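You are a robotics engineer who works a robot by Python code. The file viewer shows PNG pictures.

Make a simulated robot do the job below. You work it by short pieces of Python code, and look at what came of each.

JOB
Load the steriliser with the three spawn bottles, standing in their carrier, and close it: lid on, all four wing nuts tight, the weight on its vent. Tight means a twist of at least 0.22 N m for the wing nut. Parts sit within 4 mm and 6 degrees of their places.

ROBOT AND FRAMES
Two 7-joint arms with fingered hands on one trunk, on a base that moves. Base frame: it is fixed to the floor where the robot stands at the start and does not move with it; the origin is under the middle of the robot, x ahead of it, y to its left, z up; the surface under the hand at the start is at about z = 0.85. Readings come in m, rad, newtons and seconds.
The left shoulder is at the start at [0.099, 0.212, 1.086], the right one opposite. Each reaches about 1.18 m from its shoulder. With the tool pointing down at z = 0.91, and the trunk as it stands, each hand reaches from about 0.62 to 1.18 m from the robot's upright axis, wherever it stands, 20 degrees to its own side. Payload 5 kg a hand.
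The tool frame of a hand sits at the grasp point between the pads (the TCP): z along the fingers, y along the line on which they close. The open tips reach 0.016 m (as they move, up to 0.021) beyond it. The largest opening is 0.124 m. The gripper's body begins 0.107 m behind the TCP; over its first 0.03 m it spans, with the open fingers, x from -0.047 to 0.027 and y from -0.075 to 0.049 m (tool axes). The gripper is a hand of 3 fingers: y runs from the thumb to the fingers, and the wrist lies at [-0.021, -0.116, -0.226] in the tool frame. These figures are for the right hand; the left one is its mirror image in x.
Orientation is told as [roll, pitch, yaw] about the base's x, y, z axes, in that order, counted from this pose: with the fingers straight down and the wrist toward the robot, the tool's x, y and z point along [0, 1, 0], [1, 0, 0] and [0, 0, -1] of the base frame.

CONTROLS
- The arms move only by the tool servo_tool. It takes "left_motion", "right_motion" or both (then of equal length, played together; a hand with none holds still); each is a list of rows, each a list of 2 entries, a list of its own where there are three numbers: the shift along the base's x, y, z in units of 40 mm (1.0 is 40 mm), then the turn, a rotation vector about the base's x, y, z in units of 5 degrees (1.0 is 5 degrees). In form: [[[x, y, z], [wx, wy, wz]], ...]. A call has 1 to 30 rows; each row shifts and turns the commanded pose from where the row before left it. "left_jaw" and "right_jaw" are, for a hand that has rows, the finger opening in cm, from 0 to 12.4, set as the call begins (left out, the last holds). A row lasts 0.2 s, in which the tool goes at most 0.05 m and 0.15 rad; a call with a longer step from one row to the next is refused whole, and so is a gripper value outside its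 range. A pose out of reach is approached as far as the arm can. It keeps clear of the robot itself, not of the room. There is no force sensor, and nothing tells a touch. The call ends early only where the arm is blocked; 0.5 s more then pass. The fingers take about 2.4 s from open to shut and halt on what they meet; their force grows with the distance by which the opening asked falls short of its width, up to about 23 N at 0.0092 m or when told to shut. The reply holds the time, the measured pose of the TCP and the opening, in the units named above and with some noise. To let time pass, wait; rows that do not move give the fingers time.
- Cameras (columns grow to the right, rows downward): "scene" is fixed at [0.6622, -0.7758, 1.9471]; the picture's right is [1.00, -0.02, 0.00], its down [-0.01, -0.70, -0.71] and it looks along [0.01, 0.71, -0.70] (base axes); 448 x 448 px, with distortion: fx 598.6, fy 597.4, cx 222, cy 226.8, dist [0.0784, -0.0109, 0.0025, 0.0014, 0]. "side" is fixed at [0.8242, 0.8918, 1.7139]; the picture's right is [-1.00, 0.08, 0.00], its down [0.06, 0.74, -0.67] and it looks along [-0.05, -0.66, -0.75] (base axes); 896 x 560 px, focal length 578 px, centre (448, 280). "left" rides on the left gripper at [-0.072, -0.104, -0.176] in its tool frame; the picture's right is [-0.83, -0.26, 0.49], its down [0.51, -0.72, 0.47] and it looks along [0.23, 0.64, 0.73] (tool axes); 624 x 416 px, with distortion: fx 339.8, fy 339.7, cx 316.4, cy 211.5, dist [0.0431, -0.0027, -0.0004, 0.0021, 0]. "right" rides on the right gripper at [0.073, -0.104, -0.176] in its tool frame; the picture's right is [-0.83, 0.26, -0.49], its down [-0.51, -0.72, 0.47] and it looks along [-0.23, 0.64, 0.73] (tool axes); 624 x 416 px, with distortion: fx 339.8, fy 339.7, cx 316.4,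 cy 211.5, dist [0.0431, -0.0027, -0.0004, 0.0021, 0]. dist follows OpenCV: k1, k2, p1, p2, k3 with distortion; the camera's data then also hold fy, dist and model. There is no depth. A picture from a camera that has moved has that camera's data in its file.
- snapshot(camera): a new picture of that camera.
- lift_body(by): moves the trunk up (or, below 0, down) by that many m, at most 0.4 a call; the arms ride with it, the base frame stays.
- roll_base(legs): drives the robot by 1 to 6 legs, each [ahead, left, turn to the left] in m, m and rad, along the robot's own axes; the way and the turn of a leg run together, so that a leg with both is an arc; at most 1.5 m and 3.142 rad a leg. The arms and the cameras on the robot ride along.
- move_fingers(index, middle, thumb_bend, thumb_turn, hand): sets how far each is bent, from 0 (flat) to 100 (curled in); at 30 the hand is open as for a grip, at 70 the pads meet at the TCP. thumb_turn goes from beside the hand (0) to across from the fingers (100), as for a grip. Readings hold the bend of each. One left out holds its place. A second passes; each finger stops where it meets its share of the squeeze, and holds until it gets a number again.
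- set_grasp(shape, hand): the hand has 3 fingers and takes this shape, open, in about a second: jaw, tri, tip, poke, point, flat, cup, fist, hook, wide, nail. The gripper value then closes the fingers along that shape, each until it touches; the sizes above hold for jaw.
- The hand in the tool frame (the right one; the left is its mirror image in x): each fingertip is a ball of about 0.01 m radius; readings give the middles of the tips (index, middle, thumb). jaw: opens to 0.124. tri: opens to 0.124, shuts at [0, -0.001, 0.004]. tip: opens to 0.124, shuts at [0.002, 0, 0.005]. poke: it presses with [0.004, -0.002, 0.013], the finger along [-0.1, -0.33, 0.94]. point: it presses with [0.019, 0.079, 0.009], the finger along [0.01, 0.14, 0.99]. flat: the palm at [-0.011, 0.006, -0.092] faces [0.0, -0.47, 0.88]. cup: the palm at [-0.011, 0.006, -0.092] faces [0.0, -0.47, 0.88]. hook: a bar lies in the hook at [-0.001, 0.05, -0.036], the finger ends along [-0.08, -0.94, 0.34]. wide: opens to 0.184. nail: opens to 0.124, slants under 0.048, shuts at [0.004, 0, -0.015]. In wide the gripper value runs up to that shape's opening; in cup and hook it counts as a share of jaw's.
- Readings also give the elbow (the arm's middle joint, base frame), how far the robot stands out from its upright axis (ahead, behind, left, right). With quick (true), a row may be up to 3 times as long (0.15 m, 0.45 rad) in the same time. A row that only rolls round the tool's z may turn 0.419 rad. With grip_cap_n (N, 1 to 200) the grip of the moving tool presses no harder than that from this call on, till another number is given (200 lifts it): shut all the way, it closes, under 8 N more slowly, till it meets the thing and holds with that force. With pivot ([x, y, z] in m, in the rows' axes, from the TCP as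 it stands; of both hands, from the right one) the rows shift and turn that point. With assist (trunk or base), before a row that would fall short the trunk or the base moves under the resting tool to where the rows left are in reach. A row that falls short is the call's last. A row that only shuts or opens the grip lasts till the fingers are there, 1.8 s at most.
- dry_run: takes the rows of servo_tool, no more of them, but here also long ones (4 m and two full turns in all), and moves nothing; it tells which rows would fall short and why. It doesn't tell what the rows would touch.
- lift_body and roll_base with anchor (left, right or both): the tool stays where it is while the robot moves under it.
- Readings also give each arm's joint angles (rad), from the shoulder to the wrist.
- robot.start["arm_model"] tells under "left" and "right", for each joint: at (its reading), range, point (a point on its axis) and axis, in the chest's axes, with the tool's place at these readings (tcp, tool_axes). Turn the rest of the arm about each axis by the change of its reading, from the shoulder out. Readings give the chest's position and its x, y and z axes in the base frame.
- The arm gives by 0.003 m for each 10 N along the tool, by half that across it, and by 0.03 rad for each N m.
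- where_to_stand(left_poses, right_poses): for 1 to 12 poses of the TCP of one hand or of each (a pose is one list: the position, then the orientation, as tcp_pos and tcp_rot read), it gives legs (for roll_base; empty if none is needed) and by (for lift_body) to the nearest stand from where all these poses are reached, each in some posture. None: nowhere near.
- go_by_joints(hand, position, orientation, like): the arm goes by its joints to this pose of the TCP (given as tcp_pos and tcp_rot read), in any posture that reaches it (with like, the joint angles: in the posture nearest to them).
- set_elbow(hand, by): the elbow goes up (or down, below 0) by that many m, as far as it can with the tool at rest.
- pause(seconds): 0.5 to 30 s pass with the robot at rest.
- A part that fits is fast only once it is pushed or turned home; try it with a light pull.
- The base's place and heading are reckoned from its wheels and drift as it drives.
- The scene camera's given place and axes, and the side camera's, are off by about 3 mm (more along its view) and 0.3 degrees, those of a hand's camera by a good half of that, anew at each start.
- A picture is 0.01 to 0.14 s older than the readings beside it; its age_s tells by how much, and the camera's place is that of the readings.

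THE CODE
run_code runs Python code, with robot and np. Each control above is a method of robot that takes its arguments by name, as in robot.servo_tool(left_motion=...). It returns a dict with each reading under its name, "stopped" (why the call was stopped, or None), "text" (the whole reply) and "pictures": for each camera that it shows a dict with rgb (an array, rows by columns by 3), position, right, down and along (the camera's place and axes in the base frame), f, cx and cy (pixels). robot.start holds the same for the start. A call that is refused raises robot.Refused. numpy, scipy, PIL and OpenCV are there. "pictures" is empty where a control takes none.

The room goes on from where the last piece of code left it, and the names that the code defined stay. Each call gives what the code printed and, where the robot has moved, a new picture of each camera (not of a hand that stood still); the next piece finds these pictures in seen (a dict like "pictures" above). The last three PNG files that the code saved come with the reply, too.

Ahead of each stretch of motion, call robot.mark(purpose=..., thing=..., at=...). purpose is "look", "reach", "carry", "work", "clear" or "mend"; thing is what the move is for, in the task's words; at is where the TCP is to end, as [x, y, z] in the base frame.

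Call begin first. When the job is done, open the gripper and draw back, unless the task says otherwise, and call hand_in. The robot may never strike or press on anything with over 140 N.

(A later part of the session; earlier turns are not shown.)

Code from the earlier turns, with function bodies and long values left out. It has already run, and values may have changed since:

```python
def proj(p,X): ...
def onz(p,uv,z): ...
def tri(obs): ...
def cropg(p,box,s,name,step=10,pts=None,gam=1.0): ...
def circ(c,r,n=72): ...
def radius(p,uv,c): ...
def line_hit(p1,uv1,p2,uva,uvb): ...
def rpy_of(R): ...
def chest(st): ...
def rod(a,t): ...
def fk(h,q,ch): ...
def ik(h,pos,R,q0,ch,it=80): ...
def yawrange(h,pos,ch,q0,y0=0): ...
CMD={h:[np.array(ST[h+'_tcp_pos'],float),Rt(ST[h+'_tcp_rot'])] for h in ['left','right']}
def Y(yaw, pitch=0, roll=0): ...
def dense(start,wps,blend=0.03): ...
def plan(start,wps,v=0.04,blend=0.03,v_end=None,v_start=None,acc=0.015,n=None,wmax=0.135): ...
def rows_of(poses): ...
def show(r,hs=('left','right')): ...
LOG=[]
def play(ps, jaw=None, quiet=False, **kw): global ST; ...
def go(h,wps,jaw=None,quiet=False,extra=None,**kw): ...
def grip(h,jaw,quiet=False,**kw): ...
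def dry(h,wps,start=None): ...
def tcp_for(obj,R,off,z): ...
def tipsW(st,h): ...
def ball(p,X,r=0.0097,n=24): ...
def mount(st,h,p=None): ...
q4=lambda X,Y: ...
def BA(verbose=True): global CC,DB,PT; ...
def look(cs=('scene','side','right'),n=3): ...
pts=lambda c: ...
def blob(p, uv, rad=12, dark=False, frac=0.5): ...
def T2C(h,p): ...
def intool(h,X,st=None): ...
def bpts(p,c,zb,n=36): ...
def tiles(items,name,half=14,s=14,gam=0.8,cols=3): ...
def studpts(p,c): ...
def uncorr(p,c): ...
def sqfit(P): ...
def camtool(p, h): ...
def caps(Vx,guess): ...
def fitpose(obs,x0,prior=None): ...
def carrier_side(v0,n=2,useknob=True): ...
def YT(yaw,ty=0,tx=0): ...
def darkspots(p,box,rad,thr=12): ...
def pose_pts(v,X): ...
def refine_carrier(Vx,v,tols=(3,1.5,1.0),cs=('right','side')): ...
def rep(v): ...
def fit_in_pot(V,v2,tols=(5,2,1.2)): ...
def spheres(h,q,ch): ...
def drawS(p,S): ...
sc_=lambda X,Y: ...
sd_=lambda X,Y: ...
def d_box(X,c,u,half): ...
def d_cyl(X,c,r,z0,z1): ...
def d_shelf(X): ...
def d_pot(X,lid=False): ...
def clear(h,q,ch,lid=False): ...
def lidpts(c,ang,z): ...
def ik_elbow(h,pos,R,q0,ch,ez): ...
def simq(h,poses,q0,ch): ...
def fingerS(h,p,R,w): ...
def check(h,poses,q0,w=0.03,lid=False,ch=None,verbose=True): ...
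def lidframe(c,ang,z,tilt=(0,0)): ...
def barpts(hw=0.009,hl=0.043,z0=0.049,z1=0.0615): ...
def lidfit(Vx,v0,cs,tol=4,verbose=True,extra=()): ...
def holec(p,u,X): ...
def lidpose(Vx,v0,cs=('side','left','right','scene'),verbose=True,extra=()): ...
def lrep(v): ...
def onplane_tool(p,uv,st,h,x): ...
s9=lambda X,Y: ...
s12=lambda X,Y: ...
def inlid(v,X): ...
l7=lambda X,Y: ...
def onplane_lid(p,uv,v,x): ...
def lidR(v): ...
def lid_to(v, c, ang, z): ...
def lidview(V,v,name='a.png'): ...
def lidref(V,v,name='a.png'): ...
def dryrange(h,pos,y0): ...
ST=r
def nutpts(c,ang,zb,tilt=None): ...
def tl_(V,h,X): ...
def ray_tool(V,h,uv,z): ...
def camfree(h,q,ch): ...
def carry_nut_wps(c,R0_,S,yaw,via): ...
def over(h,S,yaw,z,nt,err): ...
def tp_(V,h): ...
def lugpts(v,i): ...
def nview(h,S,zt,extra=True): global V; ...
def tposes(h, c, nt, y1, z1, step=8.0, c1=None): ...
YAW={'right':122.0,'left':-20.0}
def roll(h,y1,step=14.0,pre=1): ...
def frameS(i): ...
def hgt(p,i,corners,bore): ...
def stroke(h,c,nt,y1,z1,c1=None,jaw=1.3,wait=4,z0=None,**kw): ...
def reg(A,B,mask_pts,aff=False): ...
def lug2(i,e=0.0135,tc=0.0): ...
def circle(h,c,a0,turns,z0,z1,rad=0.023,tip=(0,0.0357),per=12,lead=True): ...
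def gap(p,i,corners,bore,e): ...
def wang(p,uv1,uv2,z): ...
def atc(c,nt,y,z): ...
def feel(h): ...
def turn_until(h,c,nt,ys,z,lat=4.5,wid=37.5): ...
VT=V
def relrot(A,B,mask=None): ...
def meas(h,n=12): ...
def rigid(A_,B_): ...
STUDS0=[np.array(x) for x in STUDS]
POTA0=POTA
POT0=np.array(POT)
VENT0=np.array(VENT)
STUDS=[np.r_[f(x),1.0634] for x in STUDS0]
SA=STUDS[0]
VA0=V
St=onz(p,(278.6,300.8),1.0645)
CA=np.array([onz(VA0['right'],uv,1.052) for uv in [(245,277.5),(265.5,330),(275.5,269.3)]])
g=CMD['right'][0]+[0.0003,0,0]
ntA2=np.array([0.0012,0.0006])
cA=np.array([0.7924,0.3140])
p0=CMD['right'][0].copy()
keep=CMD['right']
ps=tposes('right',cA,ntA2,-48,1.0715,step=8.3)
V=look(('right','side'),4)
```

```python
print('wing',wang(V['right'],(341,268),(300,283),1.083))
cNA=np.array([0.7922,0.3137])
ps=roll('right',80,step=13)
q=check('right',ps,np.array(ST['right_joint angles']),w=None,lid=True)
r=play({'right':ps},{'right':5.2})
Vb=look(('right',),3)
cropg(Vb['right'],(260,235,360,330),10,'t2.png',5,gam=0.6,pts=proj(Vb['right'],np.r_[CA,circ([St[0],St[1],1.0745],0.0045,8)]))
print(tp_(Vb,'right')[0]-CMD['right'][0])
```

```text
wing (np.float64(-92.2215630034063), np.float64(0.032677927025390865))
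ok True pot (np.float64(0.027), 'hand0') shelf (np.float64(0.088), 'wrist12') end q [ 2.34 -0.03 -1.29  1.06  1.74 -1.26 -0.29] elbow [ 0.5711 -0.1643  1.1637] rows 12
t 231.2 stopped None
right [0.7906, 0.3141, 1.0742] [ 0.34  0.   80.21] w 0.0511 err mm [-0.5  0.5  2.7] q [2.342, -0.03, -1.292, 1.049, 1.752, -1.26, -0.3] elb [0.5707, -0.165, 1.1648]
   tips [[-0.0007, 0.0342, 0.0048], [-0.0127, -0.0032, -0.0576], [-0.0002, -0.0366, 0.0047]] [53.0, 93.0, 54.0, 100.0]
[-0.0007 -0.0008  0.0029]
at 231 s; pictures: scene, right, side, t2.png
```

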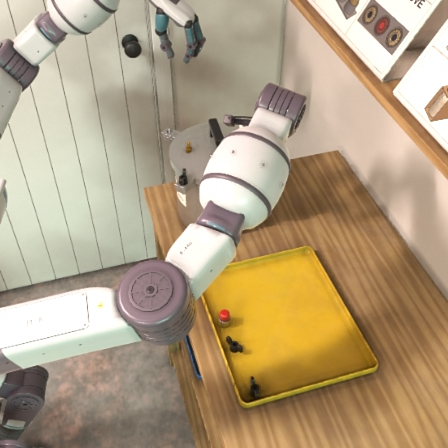

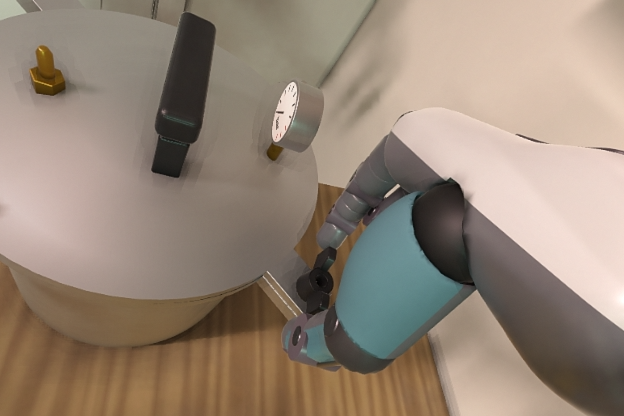

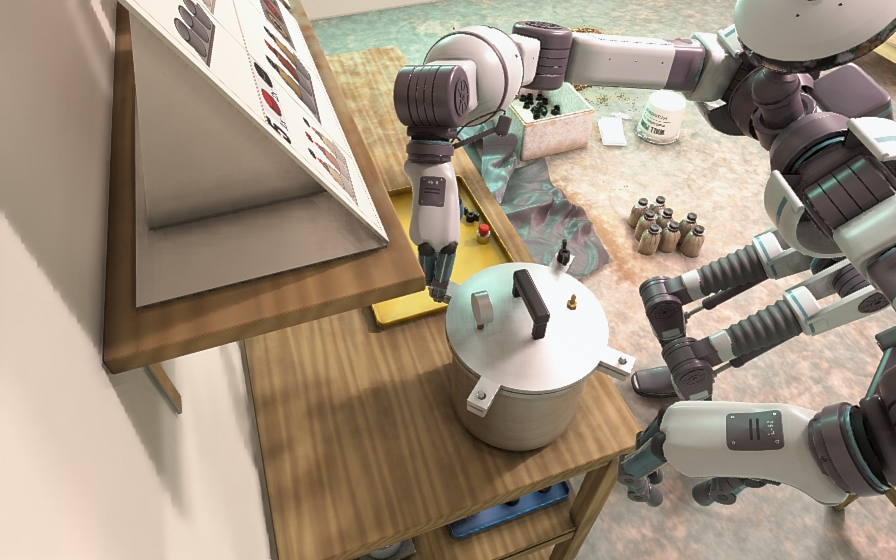

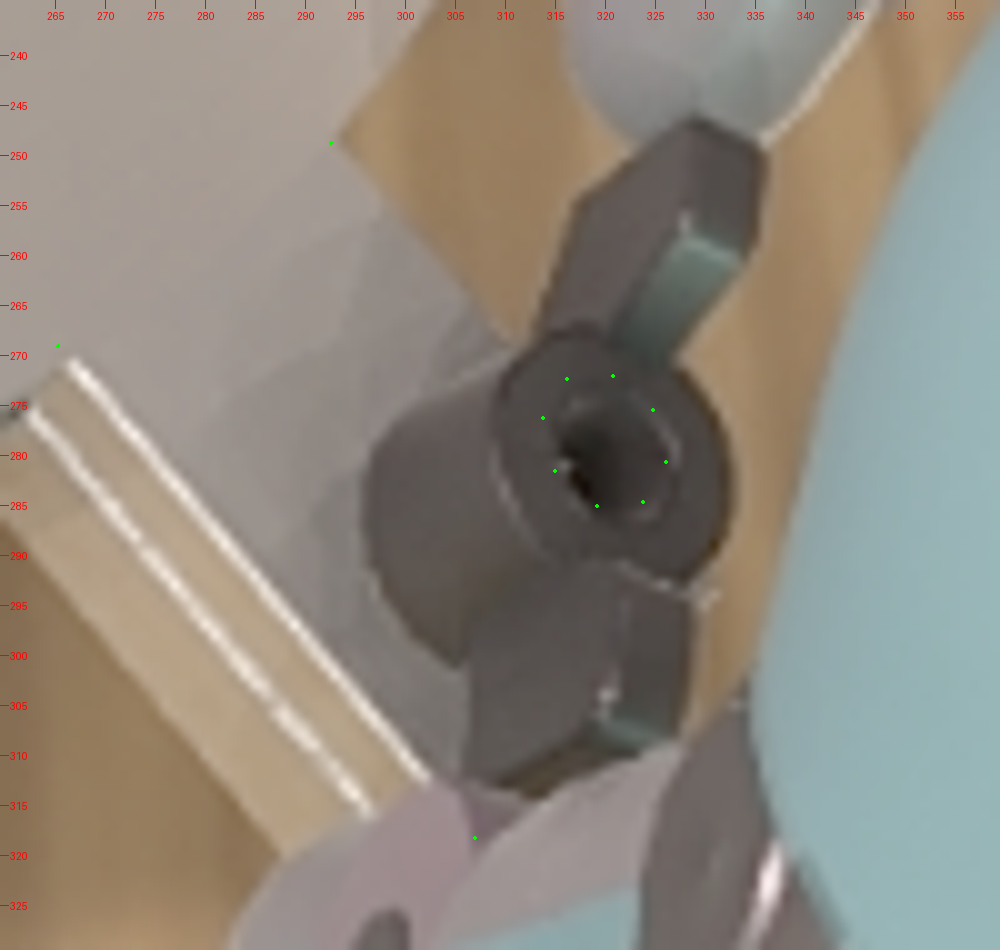

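```python
def circle2(h,c,aw,total,z0,z1,rad=0.023,tip=(0,0.0357),per=12):
    # aw: wing angle to get behind; total: degrees the nut is to turn
    R=CMD[h][1]; off=(R@np.r_[tip,0])[:2]; c=np.array(c[:2])
    f=lambda a,r_,z: (np.r_[c+r_*np.array([np.cos(np.radians(a)),np.sin(np.radians(a))])-off,z],R)
    p0=CMD[h][0]; ps=[(p0.copy(),R)]
    b=p0[:2]+off-c; ab=np.degrees(np.arctan2(b[1],b[0])); rb=np.linalg.norm(b)
    aw=ab+((aw-ab+140)%180)-140   # wing between ab-140 and ab+40
    a0=ab
    if aw>ab-55:
        a0=aw+55; 
        k=max(1,int(round((a0-ab)/22)))
        ps+=[f(ab+(a0+6-ab)*i/k,rb-0.003*(i==k),p0[2]+(z0-p0[2])*i/k) for i in range(1,k+1)]
        ps+=[f(a0+3,rad+0.003,z0)]
    else:
        ps+=[f(ab-3,rb*0.7+rad*0.3,(p0[2]+z0)/2)]; a0=ab-8; ps+=[f(a0,rad+0.002,z0)]
    a1=aw-total+24
    n=int(round((a0-a1)/360*per))+1; w=np.ones(n); w[0]=w[-1]=0.5; t=np.cumsum(w)/w.sum()
    ps+=[f(a0+(a1-a0)*x,rad,z0+(z1-z0)*x) for x in t]
    print('wing',aw,'->',aw-total,'finger ends at',a1%360,'rows',len(ps)-1)
    return ps
cNA=np.array([0.7920,0.3126])
ps=circle2('right',cNA,88,1200,1.0760,1.0725)
q=check('right',ps,np.array(ST['right_joint angles']),w=None,lid=True)
r=play({'right':ps})
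V=look(('right','side'),4); print(tp_(V,'right')[0]-CMD['right'][0])
uv=proj(V['right'],[St[0],St[1],1.07])[0].astype(int)
cropg(V['right'],(uv[0]-50,uv[1]-40,uv[0]+40,uv[1]+45),11,'t2.png',5,gam=0.6,pts=proj(V['right'],np.r_[CA,circ([St[0],St[1],1.070],0.0045,8)]))
tiles([(V['side'],STUDS[i],proj(V['side'],lug2(i))) for i in (1,2)],'t1.png',half=14,s=14,cols=2)
```

```text
wing 88.0 -> -1112.0 finger ends at 352.0 rows 46
ok True pot (np.float64(0.049), 'hand1') shelf (np.float64(0.08), 'wrist21') end q [ 2.33  0.03 -1.29  1.08  1.76 -1.27 -0.33] elbow [ 0.5733 -0.1925  1.1614] rows 46
t 241.5 stopped None
right [0.8092, 0.2747, 1.0758] [-0.06 -0.06 79.87] w 0.0494 err mm [0.6 0.5 3.3] q [2.335, 0.028, -1.285, 1.068, 1.759, -1.278, -0.333] elb [0.5717, -0.1909, 1.1618]
   tips [[0.0003, 0.0321, 0.0049], [-0.0121, -0.0033, -0.0567], [-0.0002, -0.0366, 0.0047]] [55.0, 93.0, 53.0, 100.0]
[-0.0002 -0.0009  0.003 ]
at 242 s; pictures: scene, right, side, t2.png, t1.png
```

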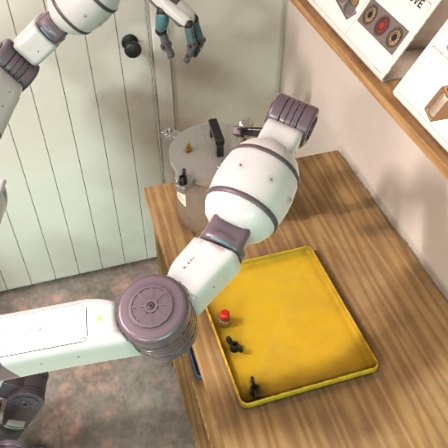

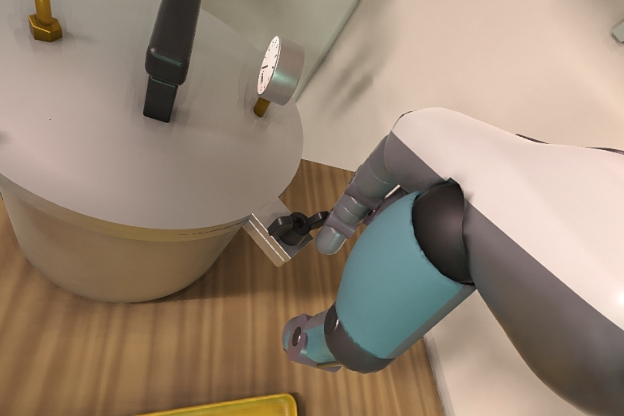

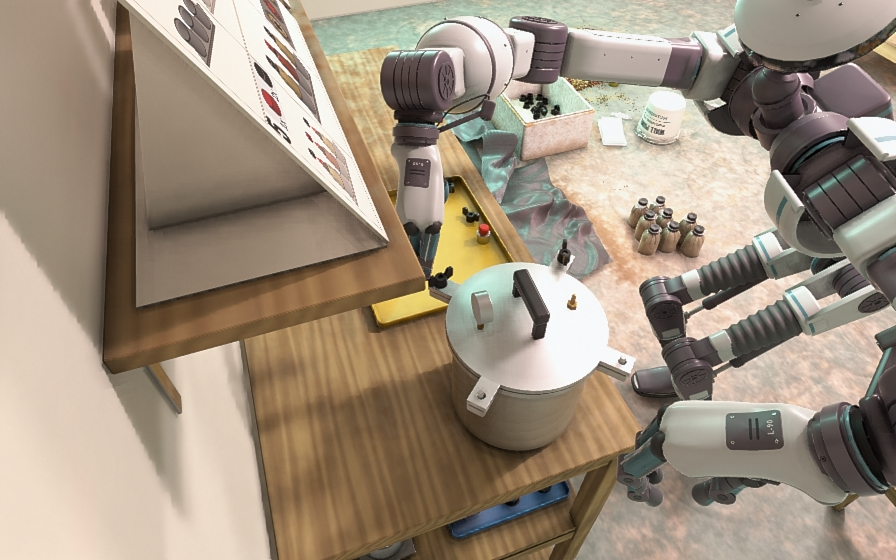

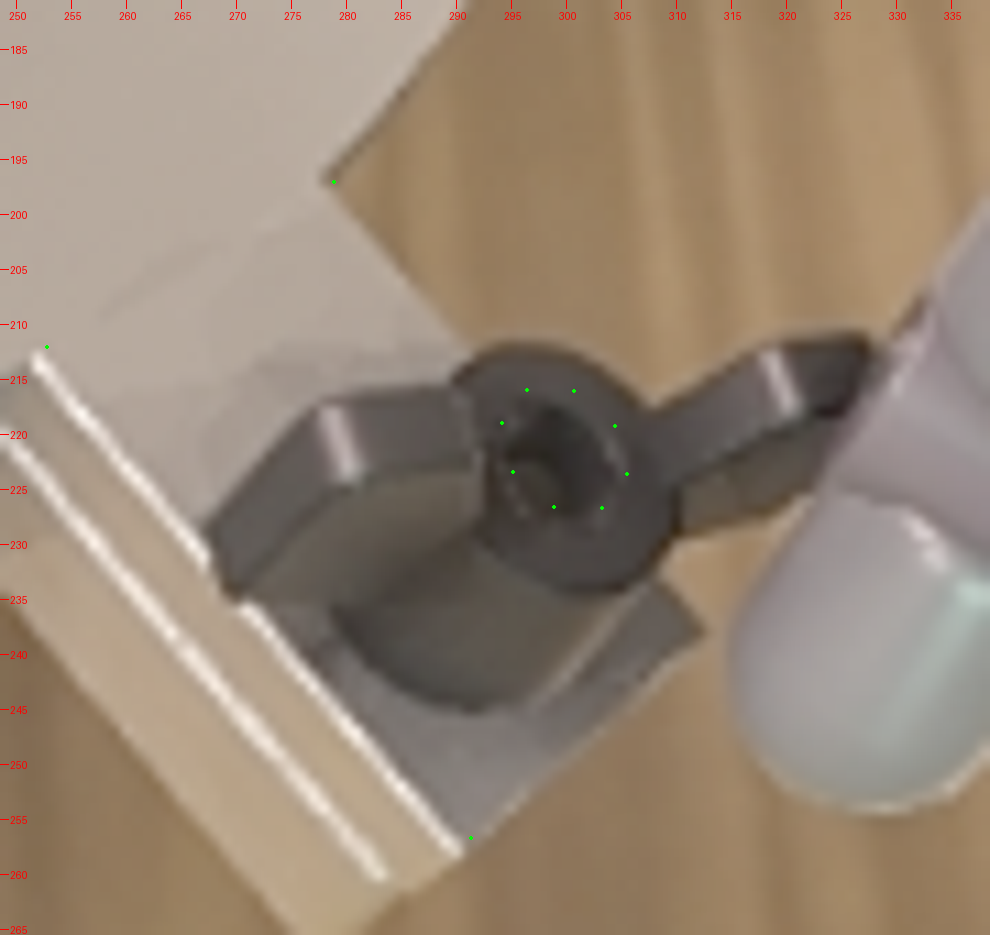

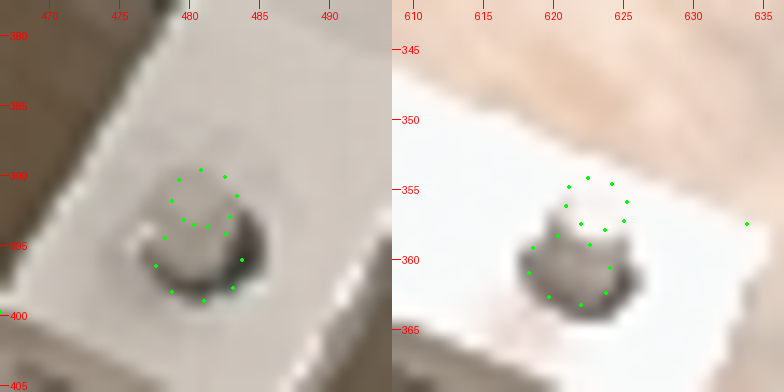

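```python
p=V['right']
print('wing',wang(p,(327.5,214),(279.3,220.5),1.0785))
# lug-referenced stud axis
obsC=[(252,213),(290.3,258),(277.8,196.8)]
sh=np.mean([onz(p,uv,1.052)-c for uv,c in zip(obsC,CA)],0); print(sh,[ (onz(p,uv,1.052)-c)[:2] for uv,c in zip(obsC,CA)])
ax=St+sh
for z in (1.068,1.069,1.070,1.071): print(z,proj(p,[ax[0],ax[1],z]))
print('stud top',proj(p,[ax[0],ax[1],1.0645]))
a=cropg(p,(285,208,315,238),25,'t1.png',5,gam=0.4,pts=proj(p,np.r_[circ([ax[0],ax[1],1.070],0.009,16),circ([ax[0],ax[1],1.0645],0.003,12)]))
print([ (l['clock'],l['right_fingertips'][0],l['right_bend']) for l in LOG[-3:]])
```

```text
wing (np.float64(31.417084607870066), np.float64(0.03982409017305361))
[-0.0006 -0.0008  0.    ] [array([-0.0003, -0.001 ]), array([-0.0006, -0.0013]), array([-0.0009, -0.0002])]
1.068 [[297.5908 223.2258]]
1.069 [[298.2361 222.5871]]
1.07 [[298.8854 221.9443]]
1.071 [[299.5387 221.2977]]
stud top [[295.3633 225.4309]]
[(231.2, [-0.0007, 0.0342, 0.0048], [53.0, 93.0, 54.0, 100.0]), (236.3, [-0.0009, 0.0357, 0.0048], [52.0, 93.0, 53.0, 100.0]), (241.5, [0.0003, 0.0321, 0.0049], [55.0, 93.0, 53.0, 100.0])]
at 242 s; pictures: t1.png
```

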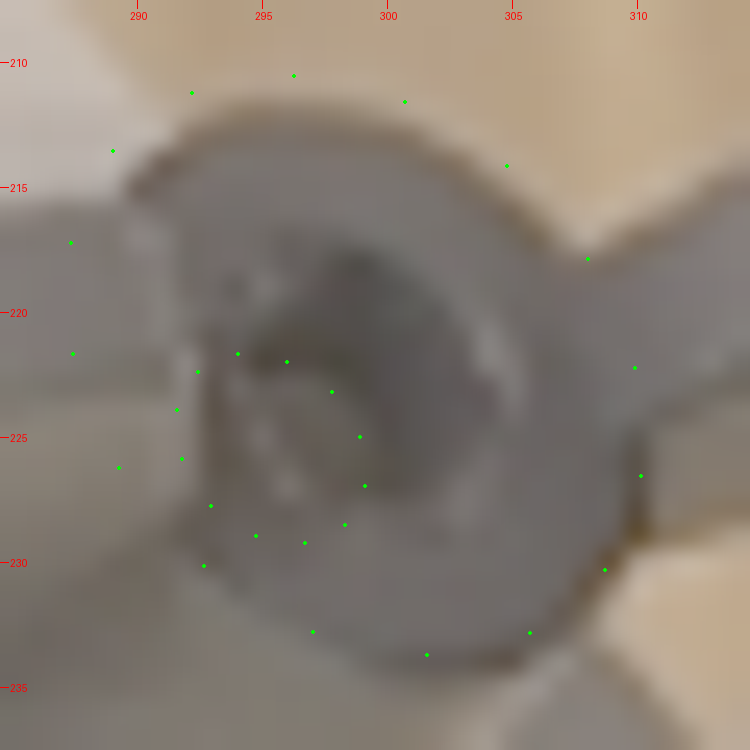

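```python
def cpath(h,c,pts,tip=(0,0.0357)):
    R=CMD[h][1]; off=(R@np.r_[tip,0])[:2]; c=np.array(c[:2])
    return [(CMD[h][0].copy(),R)]+[(np.r_[c+r_*np.array([np.cos(np.radians(a)),np.sin(np.radians(a))])-off,z],R) for a,r_,z in pts]
def arc(a0,a1,rad,z0,z1,per=12):
    n=int(round((a0-a1)/360*per))+1; w=np.ones(n); w[0]=w[-1]=0.5; t=np.cumsum(w)/w.sum()
    return [(a0+(a1-a0)*x,rad,z0+(z1-z0)*x) for x in t]
cNA=np.array([0.7917,0.3126])
ps=cpath('right',cNA,[(-5,0.031,1.0725),(18,0.036,1.0725),(46,0.036,1.072),(74,0.032,1.072),(86,0.025,1.0715)]+arc(86,67+26-360,0.022,1.0715,1.0705))
r=play({'right':ps},grip_cap_n=12)
V=look(('right','side'),4); print(tp_(V,'right')[0]-CMD['right'][0])
uv=proj(V['right'],[St[0],St[1],1.07])[0].astype(int)
cropg(V['right'],(uv[0]-50,uv[1]-45,uv[0]+40,uv[1]+40),11,'t2.png',5,gam=0.5,pts=proj(V['right'],np.r_[CA,circ([St[0],St[1],1.069],0.0045,8)]))
tiles([(V['side'],STUDS[i],proj(V['side'],lug2(i))) for i in (1,2)],'t1.png',half=14,s=14,cols=2)
```

```text
t 245.6 stopped None
right [0.7843, 0.2975, 1.0713] [ 0.11  0.11 80.1 ] w 0.0531 err mm [-0.  -1.9  0.8] q [2.386, 0.023, -1.361, 1.119, 1.819, -1.22, -0.278] elb [0.5692, -0.1878, 1.1777]
   tips [[-0.0001, 0.0368, 0.0049], [-0.0121, -0.0033, -0.0567], [-0.001, -0.0393, 0.003]] [52.0, 93.0, 52.0, 100.0]
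[-0.0028 -0.0038  0.0015]
at 246 s; pictures: scene, right, side, t2.png, t1.png
```

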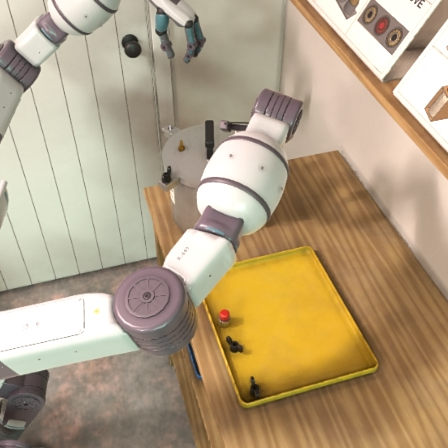

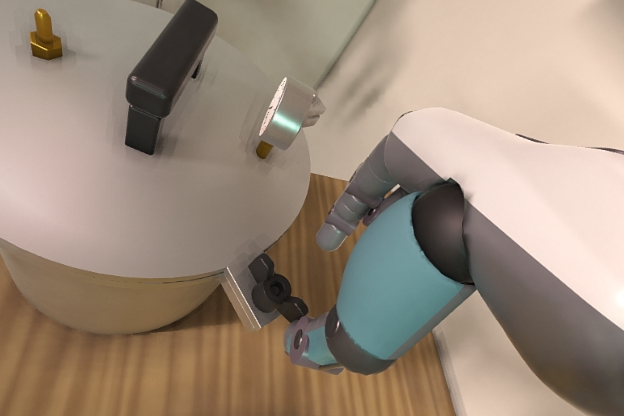

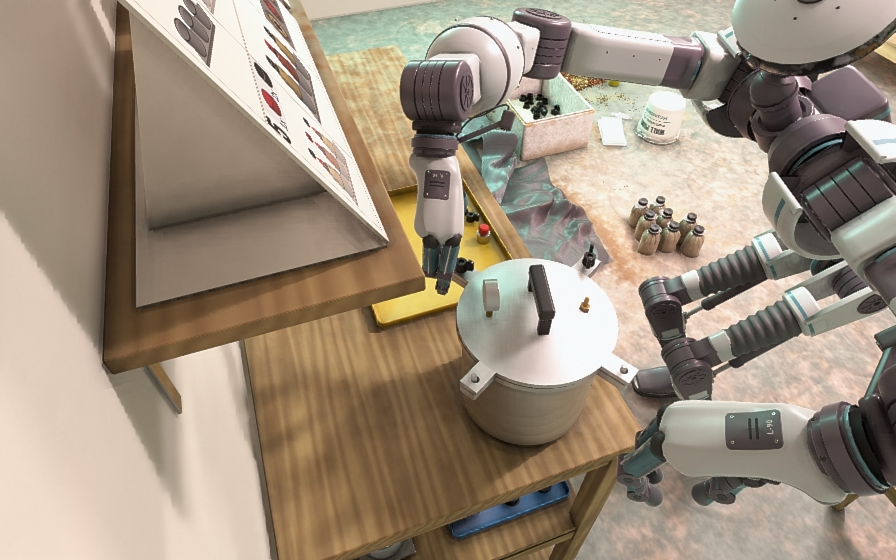

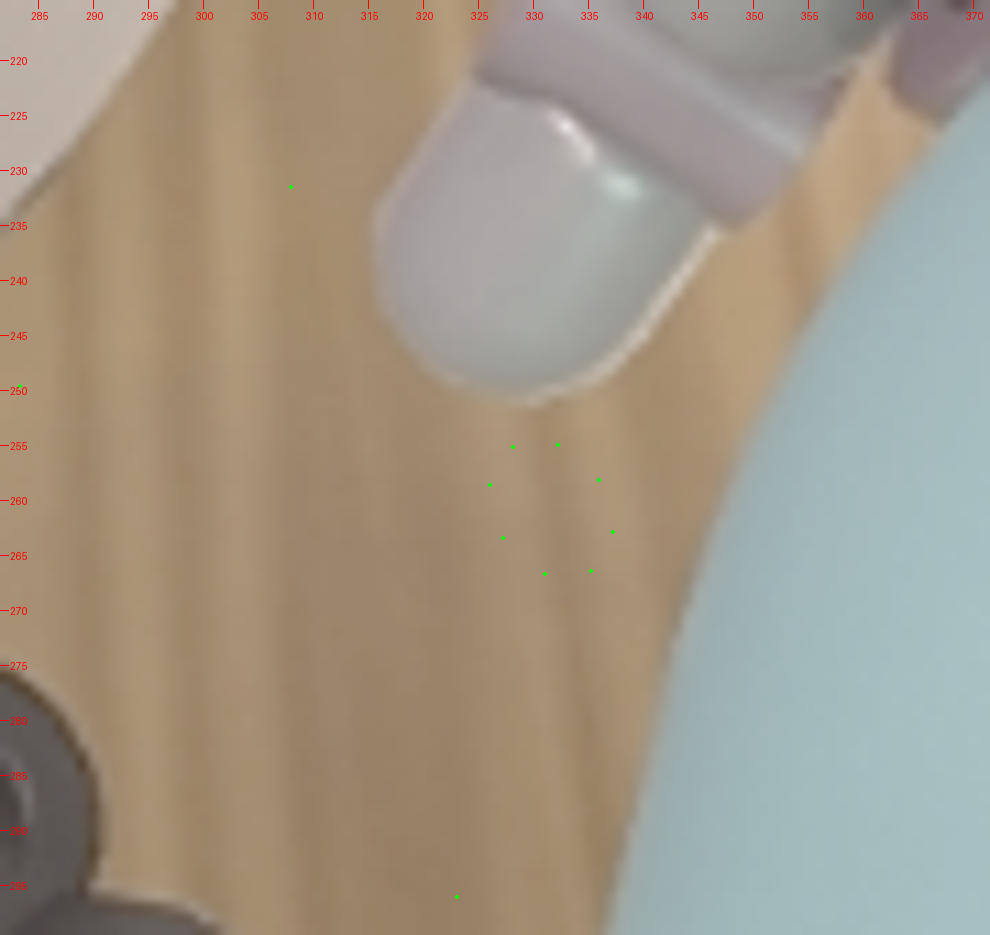

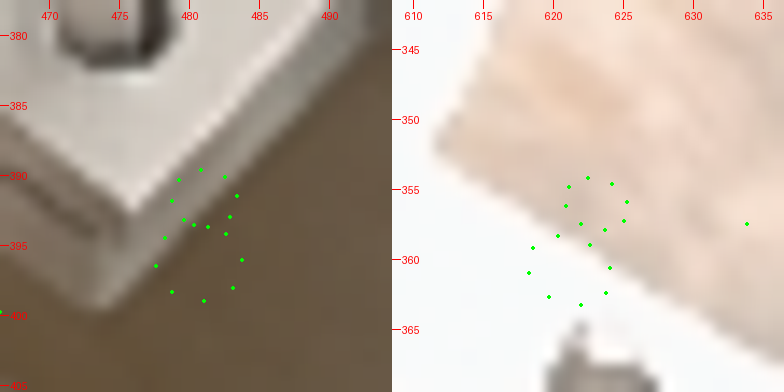

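```python
V=look(('right','side','scene'),4); s=V['side']
tiles([(s,(476,378)),(s,(623,369)),(s,(589,260)),(s,(465,266)),(V['scene'],(167,178)),(V['scene'],(168,130))],'t1.png',half=14,s=16,cols=3,gam=0.8)
cropg(V['right'],(215,235,325,335),10,'t2.png',5,gam=0.5)
cropg(s,(420,230,660,480),4,'t0.png',20)
```

```text
at 246 s; pictures: t1.png, t2.png, t0.png
```

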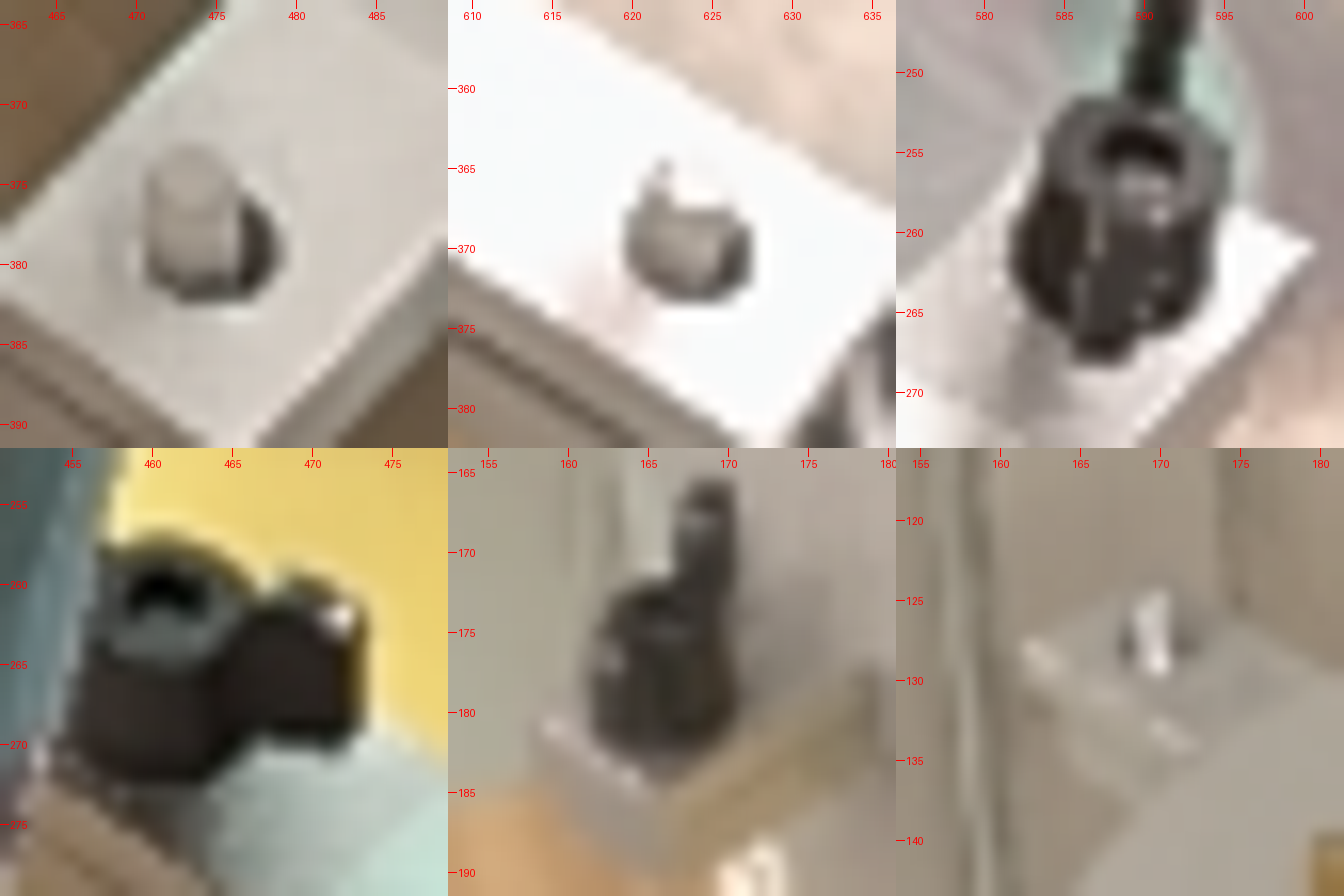

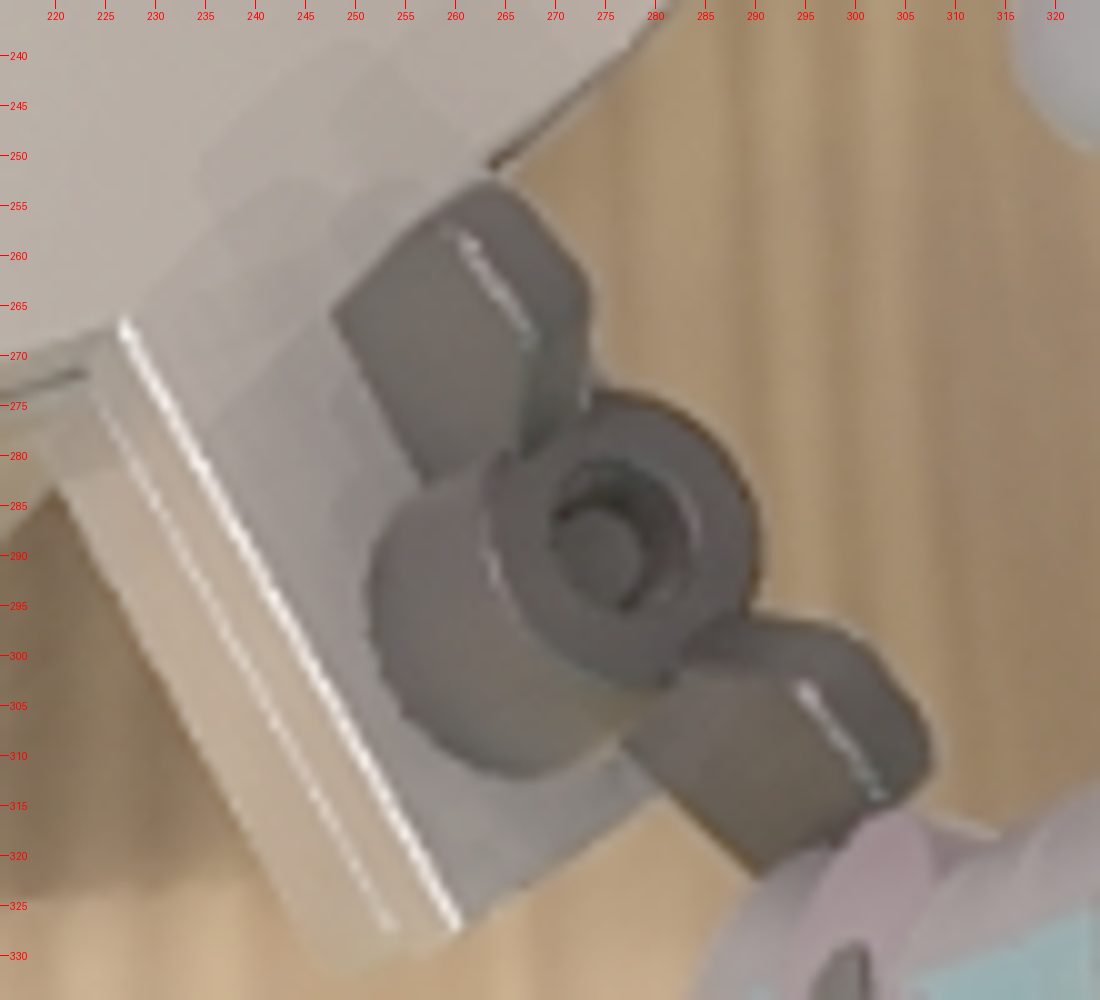

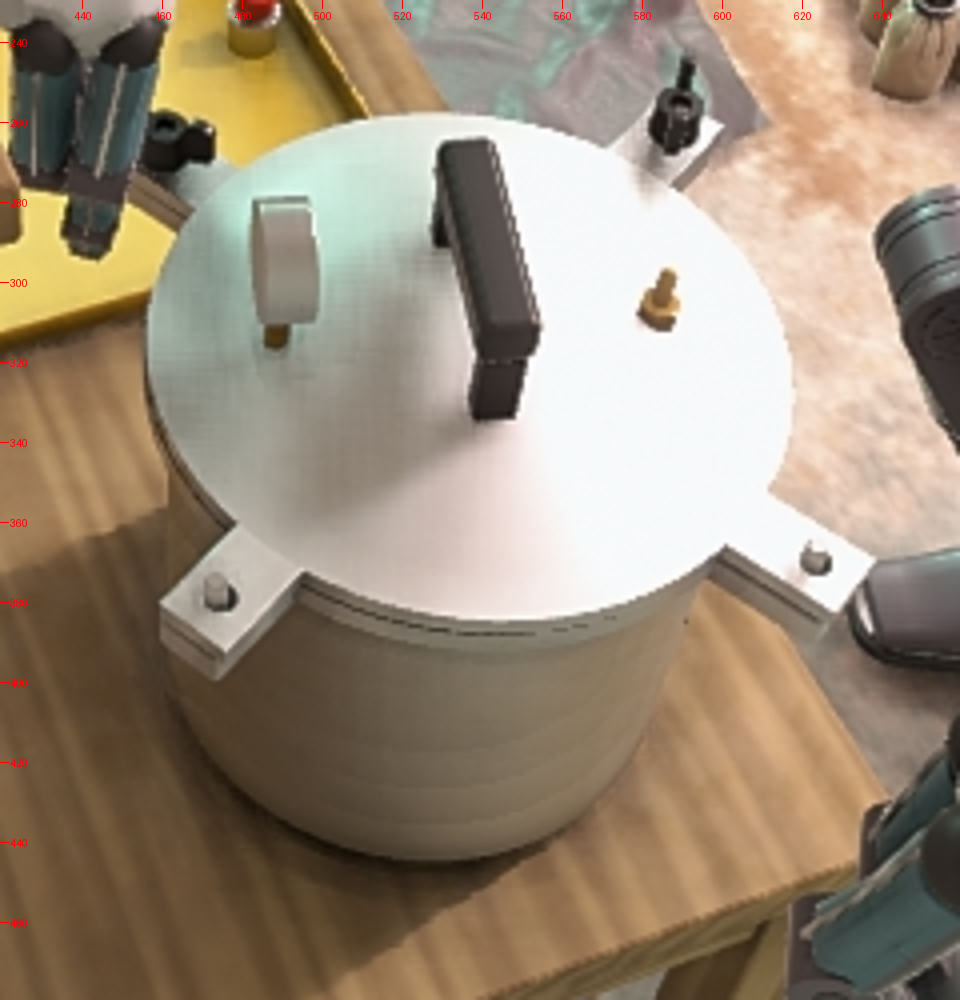

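```python
p=V['right']
nb=tri([(p,(276.9,288.4)),(s,(460.6,260.9))]); print('nut A bore',nb)
B_=np.array([onz(s,(460.6,260.9),1.069)[:2],onz(s,(473.6,375.0),1.0640)[:2],onz(s,(624.3,365.2),1.0640)[:2],onz(s,(589.4,255.4),1.0685)[:2]])
A_=np.array([x[:2] for x in STUDS0])
f,th=rigid(A_,B_)
STUDS=[np.r_[f(x),1.0645] for x in STUDS0]; POTA=POTA0+th; POT=f(POT0); VENT=np.r_[f(VENT0),1.088]; SD=STUDS[3]; SA=STUDS[0]
print(STUDS,POTA,POT,'moved',POT-POT0[:2],VENT)
def depth(p,bore,top,z):
    X=onz(p,bore,z); d=proj(p,X-[0,0,0.003])[0]-np.array(bore); o=np.array(top)-bore
    return (o@d)/(d@d)*3, (o[0]*d[1]-o[1]*d[0])/np.linalg.norm(d)
print('A now',depth(p,(276.9,288.4),(274.3,290.2),1.069))
print('D tight',depth(VT['right'],(322.0,281.2),(319.5,282.6),1.068))
print('wing',wang(p,(262.5,254),(305,313),1.0777))
print('table edge',[onz(s,uv,0.85) for uv in [(600,395),(638,425),(636,445),(545,478)]])
```

```text
nut A bore (array([0.7566, 0.2822, 1.0682]), array([0.2, 0.1, 0.7, 0.2]))
rot -13.719607822423027 res [ 0.2412  0.3977 -0.0514 -0.1829  0.2694  0.9492 -0.4592 -1.164 ]
[array([0.758 , 0.2828, 1.0645]), array([0.7587, 0.4837, 1.0645]), array([0.5577, 0.4844, 1.0645]), array([0.557 , 0.2835, 1.0645])] -45.18960782242303 [0.6579 0.3836] moved [-0.0131 -0.0074] [0.5878 0.3855 1.088 ]
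A now (np.float64(3.709600328240395), np.float64(-0.13067438301837722))
D tight (np.float64(3.0865427144355886), np.float64(-0.19491539494541354))
wing (np.float64(141.12359838263095), np.float64(0.04131326064162547))
table edge [array([0.5269, 0.4052, 0.85  ]), array([0.4788, 0.4646, 0.85  ]), array([0.4922, 0.4986, 0.85  ]), array([0.647 , 0.5412, 0.85  ])]
at 246 s; pictures: none, as the robot has not moved
```

```python
cA=np.array([0.7582,0.2840]); ntA2=np.array([0.0006,0.0006])
ys=[60,40,20,0,-20,-30,-40,-50,-55,-60,-65,-70,-75,-80,-85,-90]
print(ys); print(dry('right',[atc(cA,ntA2,y,1.0675) for y in ys]))
ys=[90,100,110,115,120,125,130,135,140,145]
print(ys); print(dry('right',[atc(cA,ntA2,y,1.0675) for y in ys]))
for y in (115,125,135):
    ps=plan(CMD['right'],[atc(cA,ntA2,y,1.0675)]); check('right',ps,np.array(ST['right_joint angles']),w=None,lid=True)
ps=plan(CMD['right'],[atc(cA,ntA2,20,1.0675),atc(cA,ntA2,-70,1.0675)]); check('right',ps,np.array(ST['right_joint angles']),w=None,lid=True)
```

```text
[60, 40, 20, 0, -20, -30, -40, -50, -55, -60, -65, -70, -75, -80, -85, -90]
right hand would fall short: row 14, 15, 16 (row 14: joint 2, 6 at its end (1 is at the shoulder); short by 0.001 m and 0.087 rad; no clear posture reaches the last pose from here; it does with the base 0.1 m ahead and 0.0 to the left; it does with the tool turned by [0.192, -0.192, 0.0] rad about the base axes; with assist the robot looks for a place from which the rows are in reach)
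right fingertips at the last pose, as now bent (base frame): [[0.757, 0.249, 1.065], [0.745, 0.289, 1.127], [0.755, 0.323, 1.066]]
[90, 100, 110, 115, 120, 125, 130, 135, 140, 145]
every row is in reach
right fingertips at the last pose, as now bent (base frame): [[0.729, 0.305, 1.065], [0.769, 0.292, 1.127], [0.791, 0.265, 1.066]]
ok True pot (np.float64(0.045), 'hand5') shelf (np.float64(0.067), 'wrist8') end q [ 2.33 -0.07 -1.24  0.92  2.01 -1.52 -0.93] elbow [ 0.5699 -0.145   1.154 ] rows 8
ok True pot (np.float64(0.044), 'hand5') shelf (np.float64(0.054), 'wrist9') end q [ 2.34 -0.13 -1.23  0.8   2.05 -1.64 -1.12] elbow [ 0.5641 -0.1153  1.1573] rows 9
ok True pot (np.float64(0.044), 'hand5') shelf (np.float64(0.044), 'wrist10') end q [ 2.35 -0.21 -1.22  0.65  2.06 -1.77 -1.32] elbow [ 0.5543 -0.0807  1.1643] rows 10
ok True pot (np.float64(0.022), 'hand22') shelf (np.float64(0.097), 'wrist0') end q [ 2.69 -0.38 -1.85  0.83  1.72 -2.01  2.25] elbow [ 0.4872 -0.0035  1.2748] rows 23
at 246 s; pictures: scene, side
```

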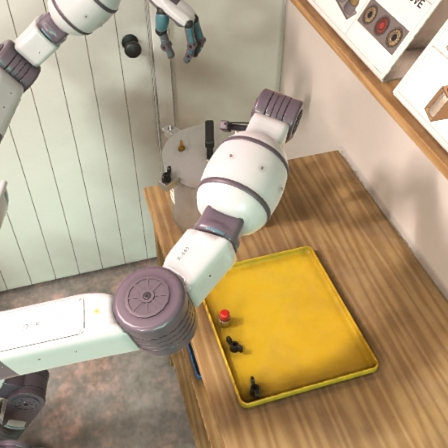

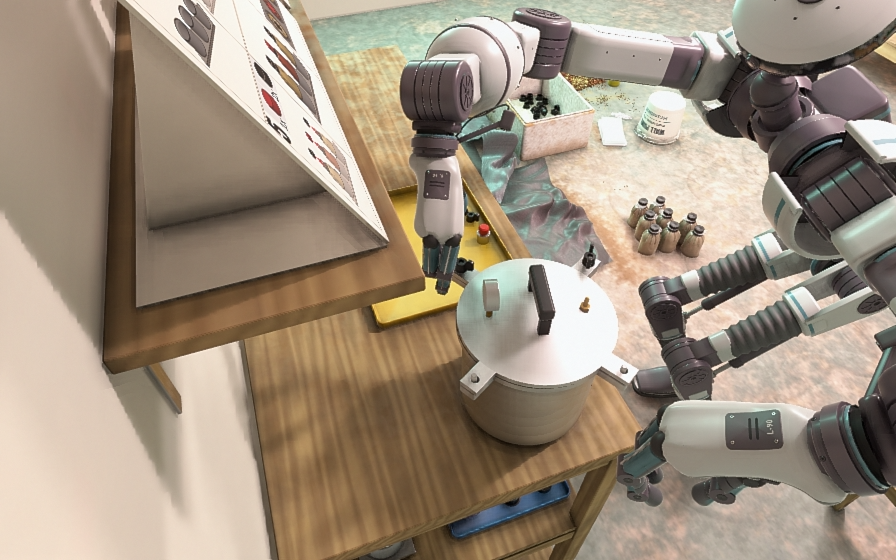

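```python
robot.mark(purpose='work',thing='wing nut',at=[0.758,0.284,1.067])
cA=np.array([0.7580,0.2838])
ps=plan(CMD['right'],[atc(cA+[0.004,0],ntA2,62,1.069),atc(cA,ntA2,4,1.0672)],v=0.02,blend=0.004)
r=play({'right':ps},quiet=True); YAW['right']=4
Vb=look(('right',),3)
print(ray_tool(Vb,'right',(320,279),0.001), tp_(Vb,'right')[0]-CMD['right'][0])
cropg(Vb['right'],(270,235,360,325),10,'t1.png',5,gam=0.5,pts=[(320,279)])
```

```text
[-0.0011  0.0008  0.001 ] [-0.0005  0.0006  0.0027]
at 248 s; pictures: scene, right, side, t1.png
```

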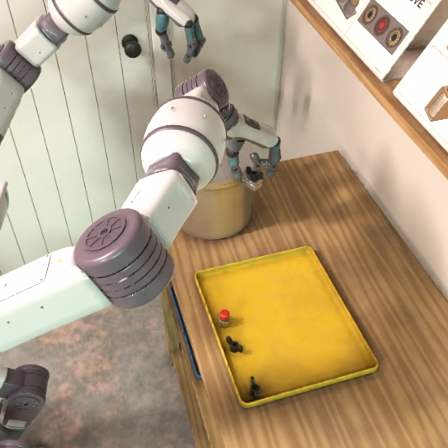

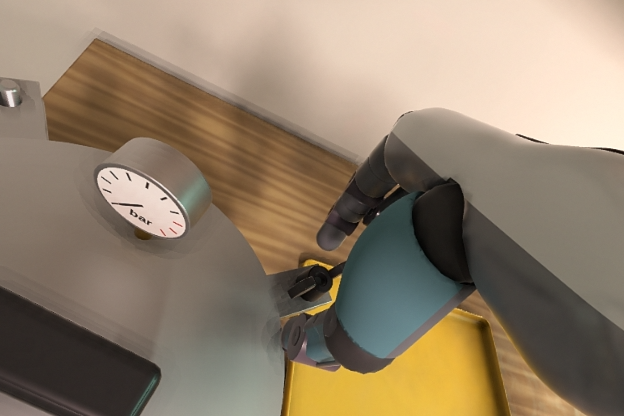

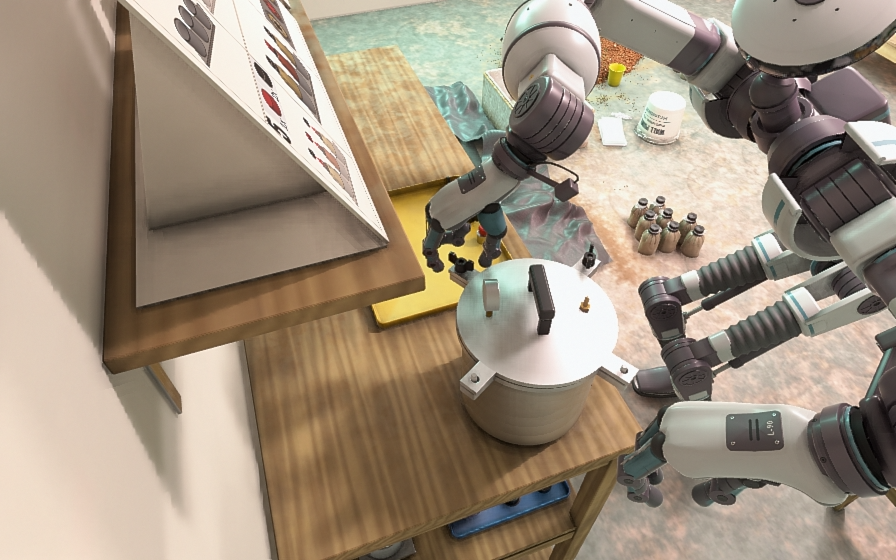

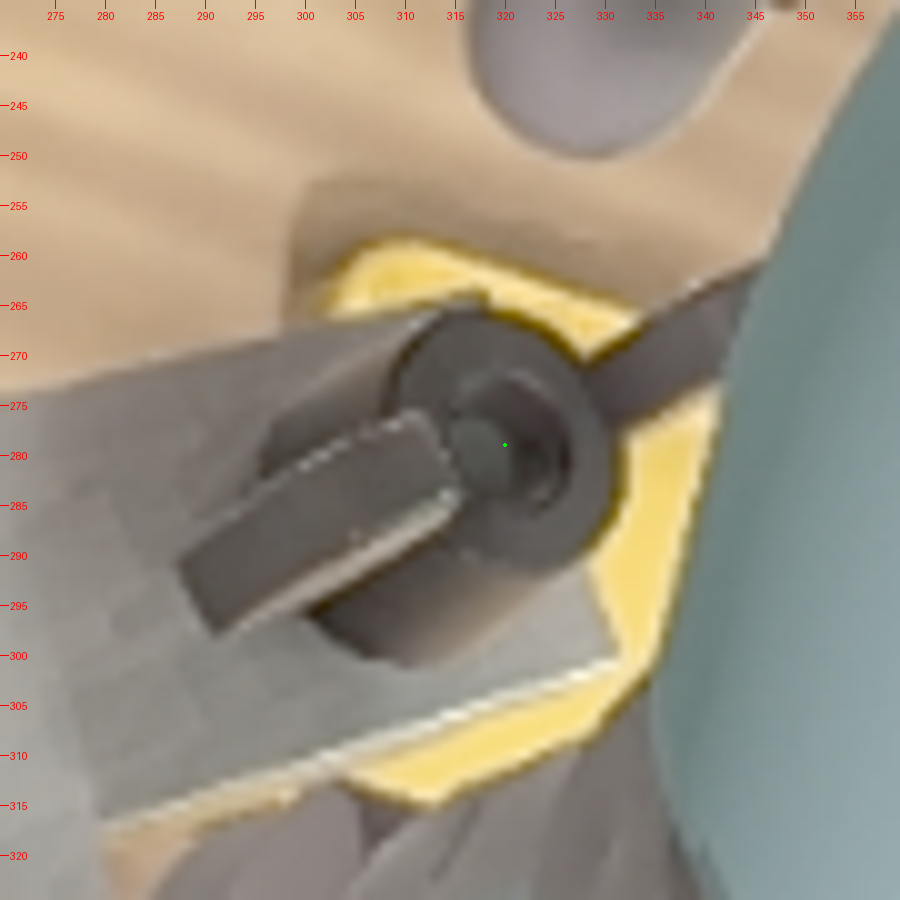

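```python
cA=np.array([0.7578,0.2829])
r=stroke('right',cA,ntA2,-32,1.067,jaw=1.0,wait=4,quiet=True,grip_cap_n=14); f=feel('right'); print(f)
if abs(f[0])<7 and f[1]<37.5: print(turn_until('right',cA,ntA2,[-68],1.067,lat=7))
V=look(('right','side'),3); print(tp_(V,'right')[0]-CMD['right'][0])
cropg(V['right'],(270,235,360,325),10,'t2.png',5,gam=0.5)
tiles([(V['side'],STUDS[i],proj(V['side'],lug2(i))) for i in (1,2)],'t1.png',half=14,s=14,cols=2)
```

```text
(np.float64(5.1), np.float64(33.2), np.float64(0.1435465907262241))
yaw -68 lat 3.9 span 32.7 yawerr 0.22 [65.0, 100.0, 65.0, 100.0] [-1.6 -1.4  1.9] None
False
[ 0.0001 -0.001   0.0026]
at 254 s; pictures: scene, right, side, t2.png, t1.png
```

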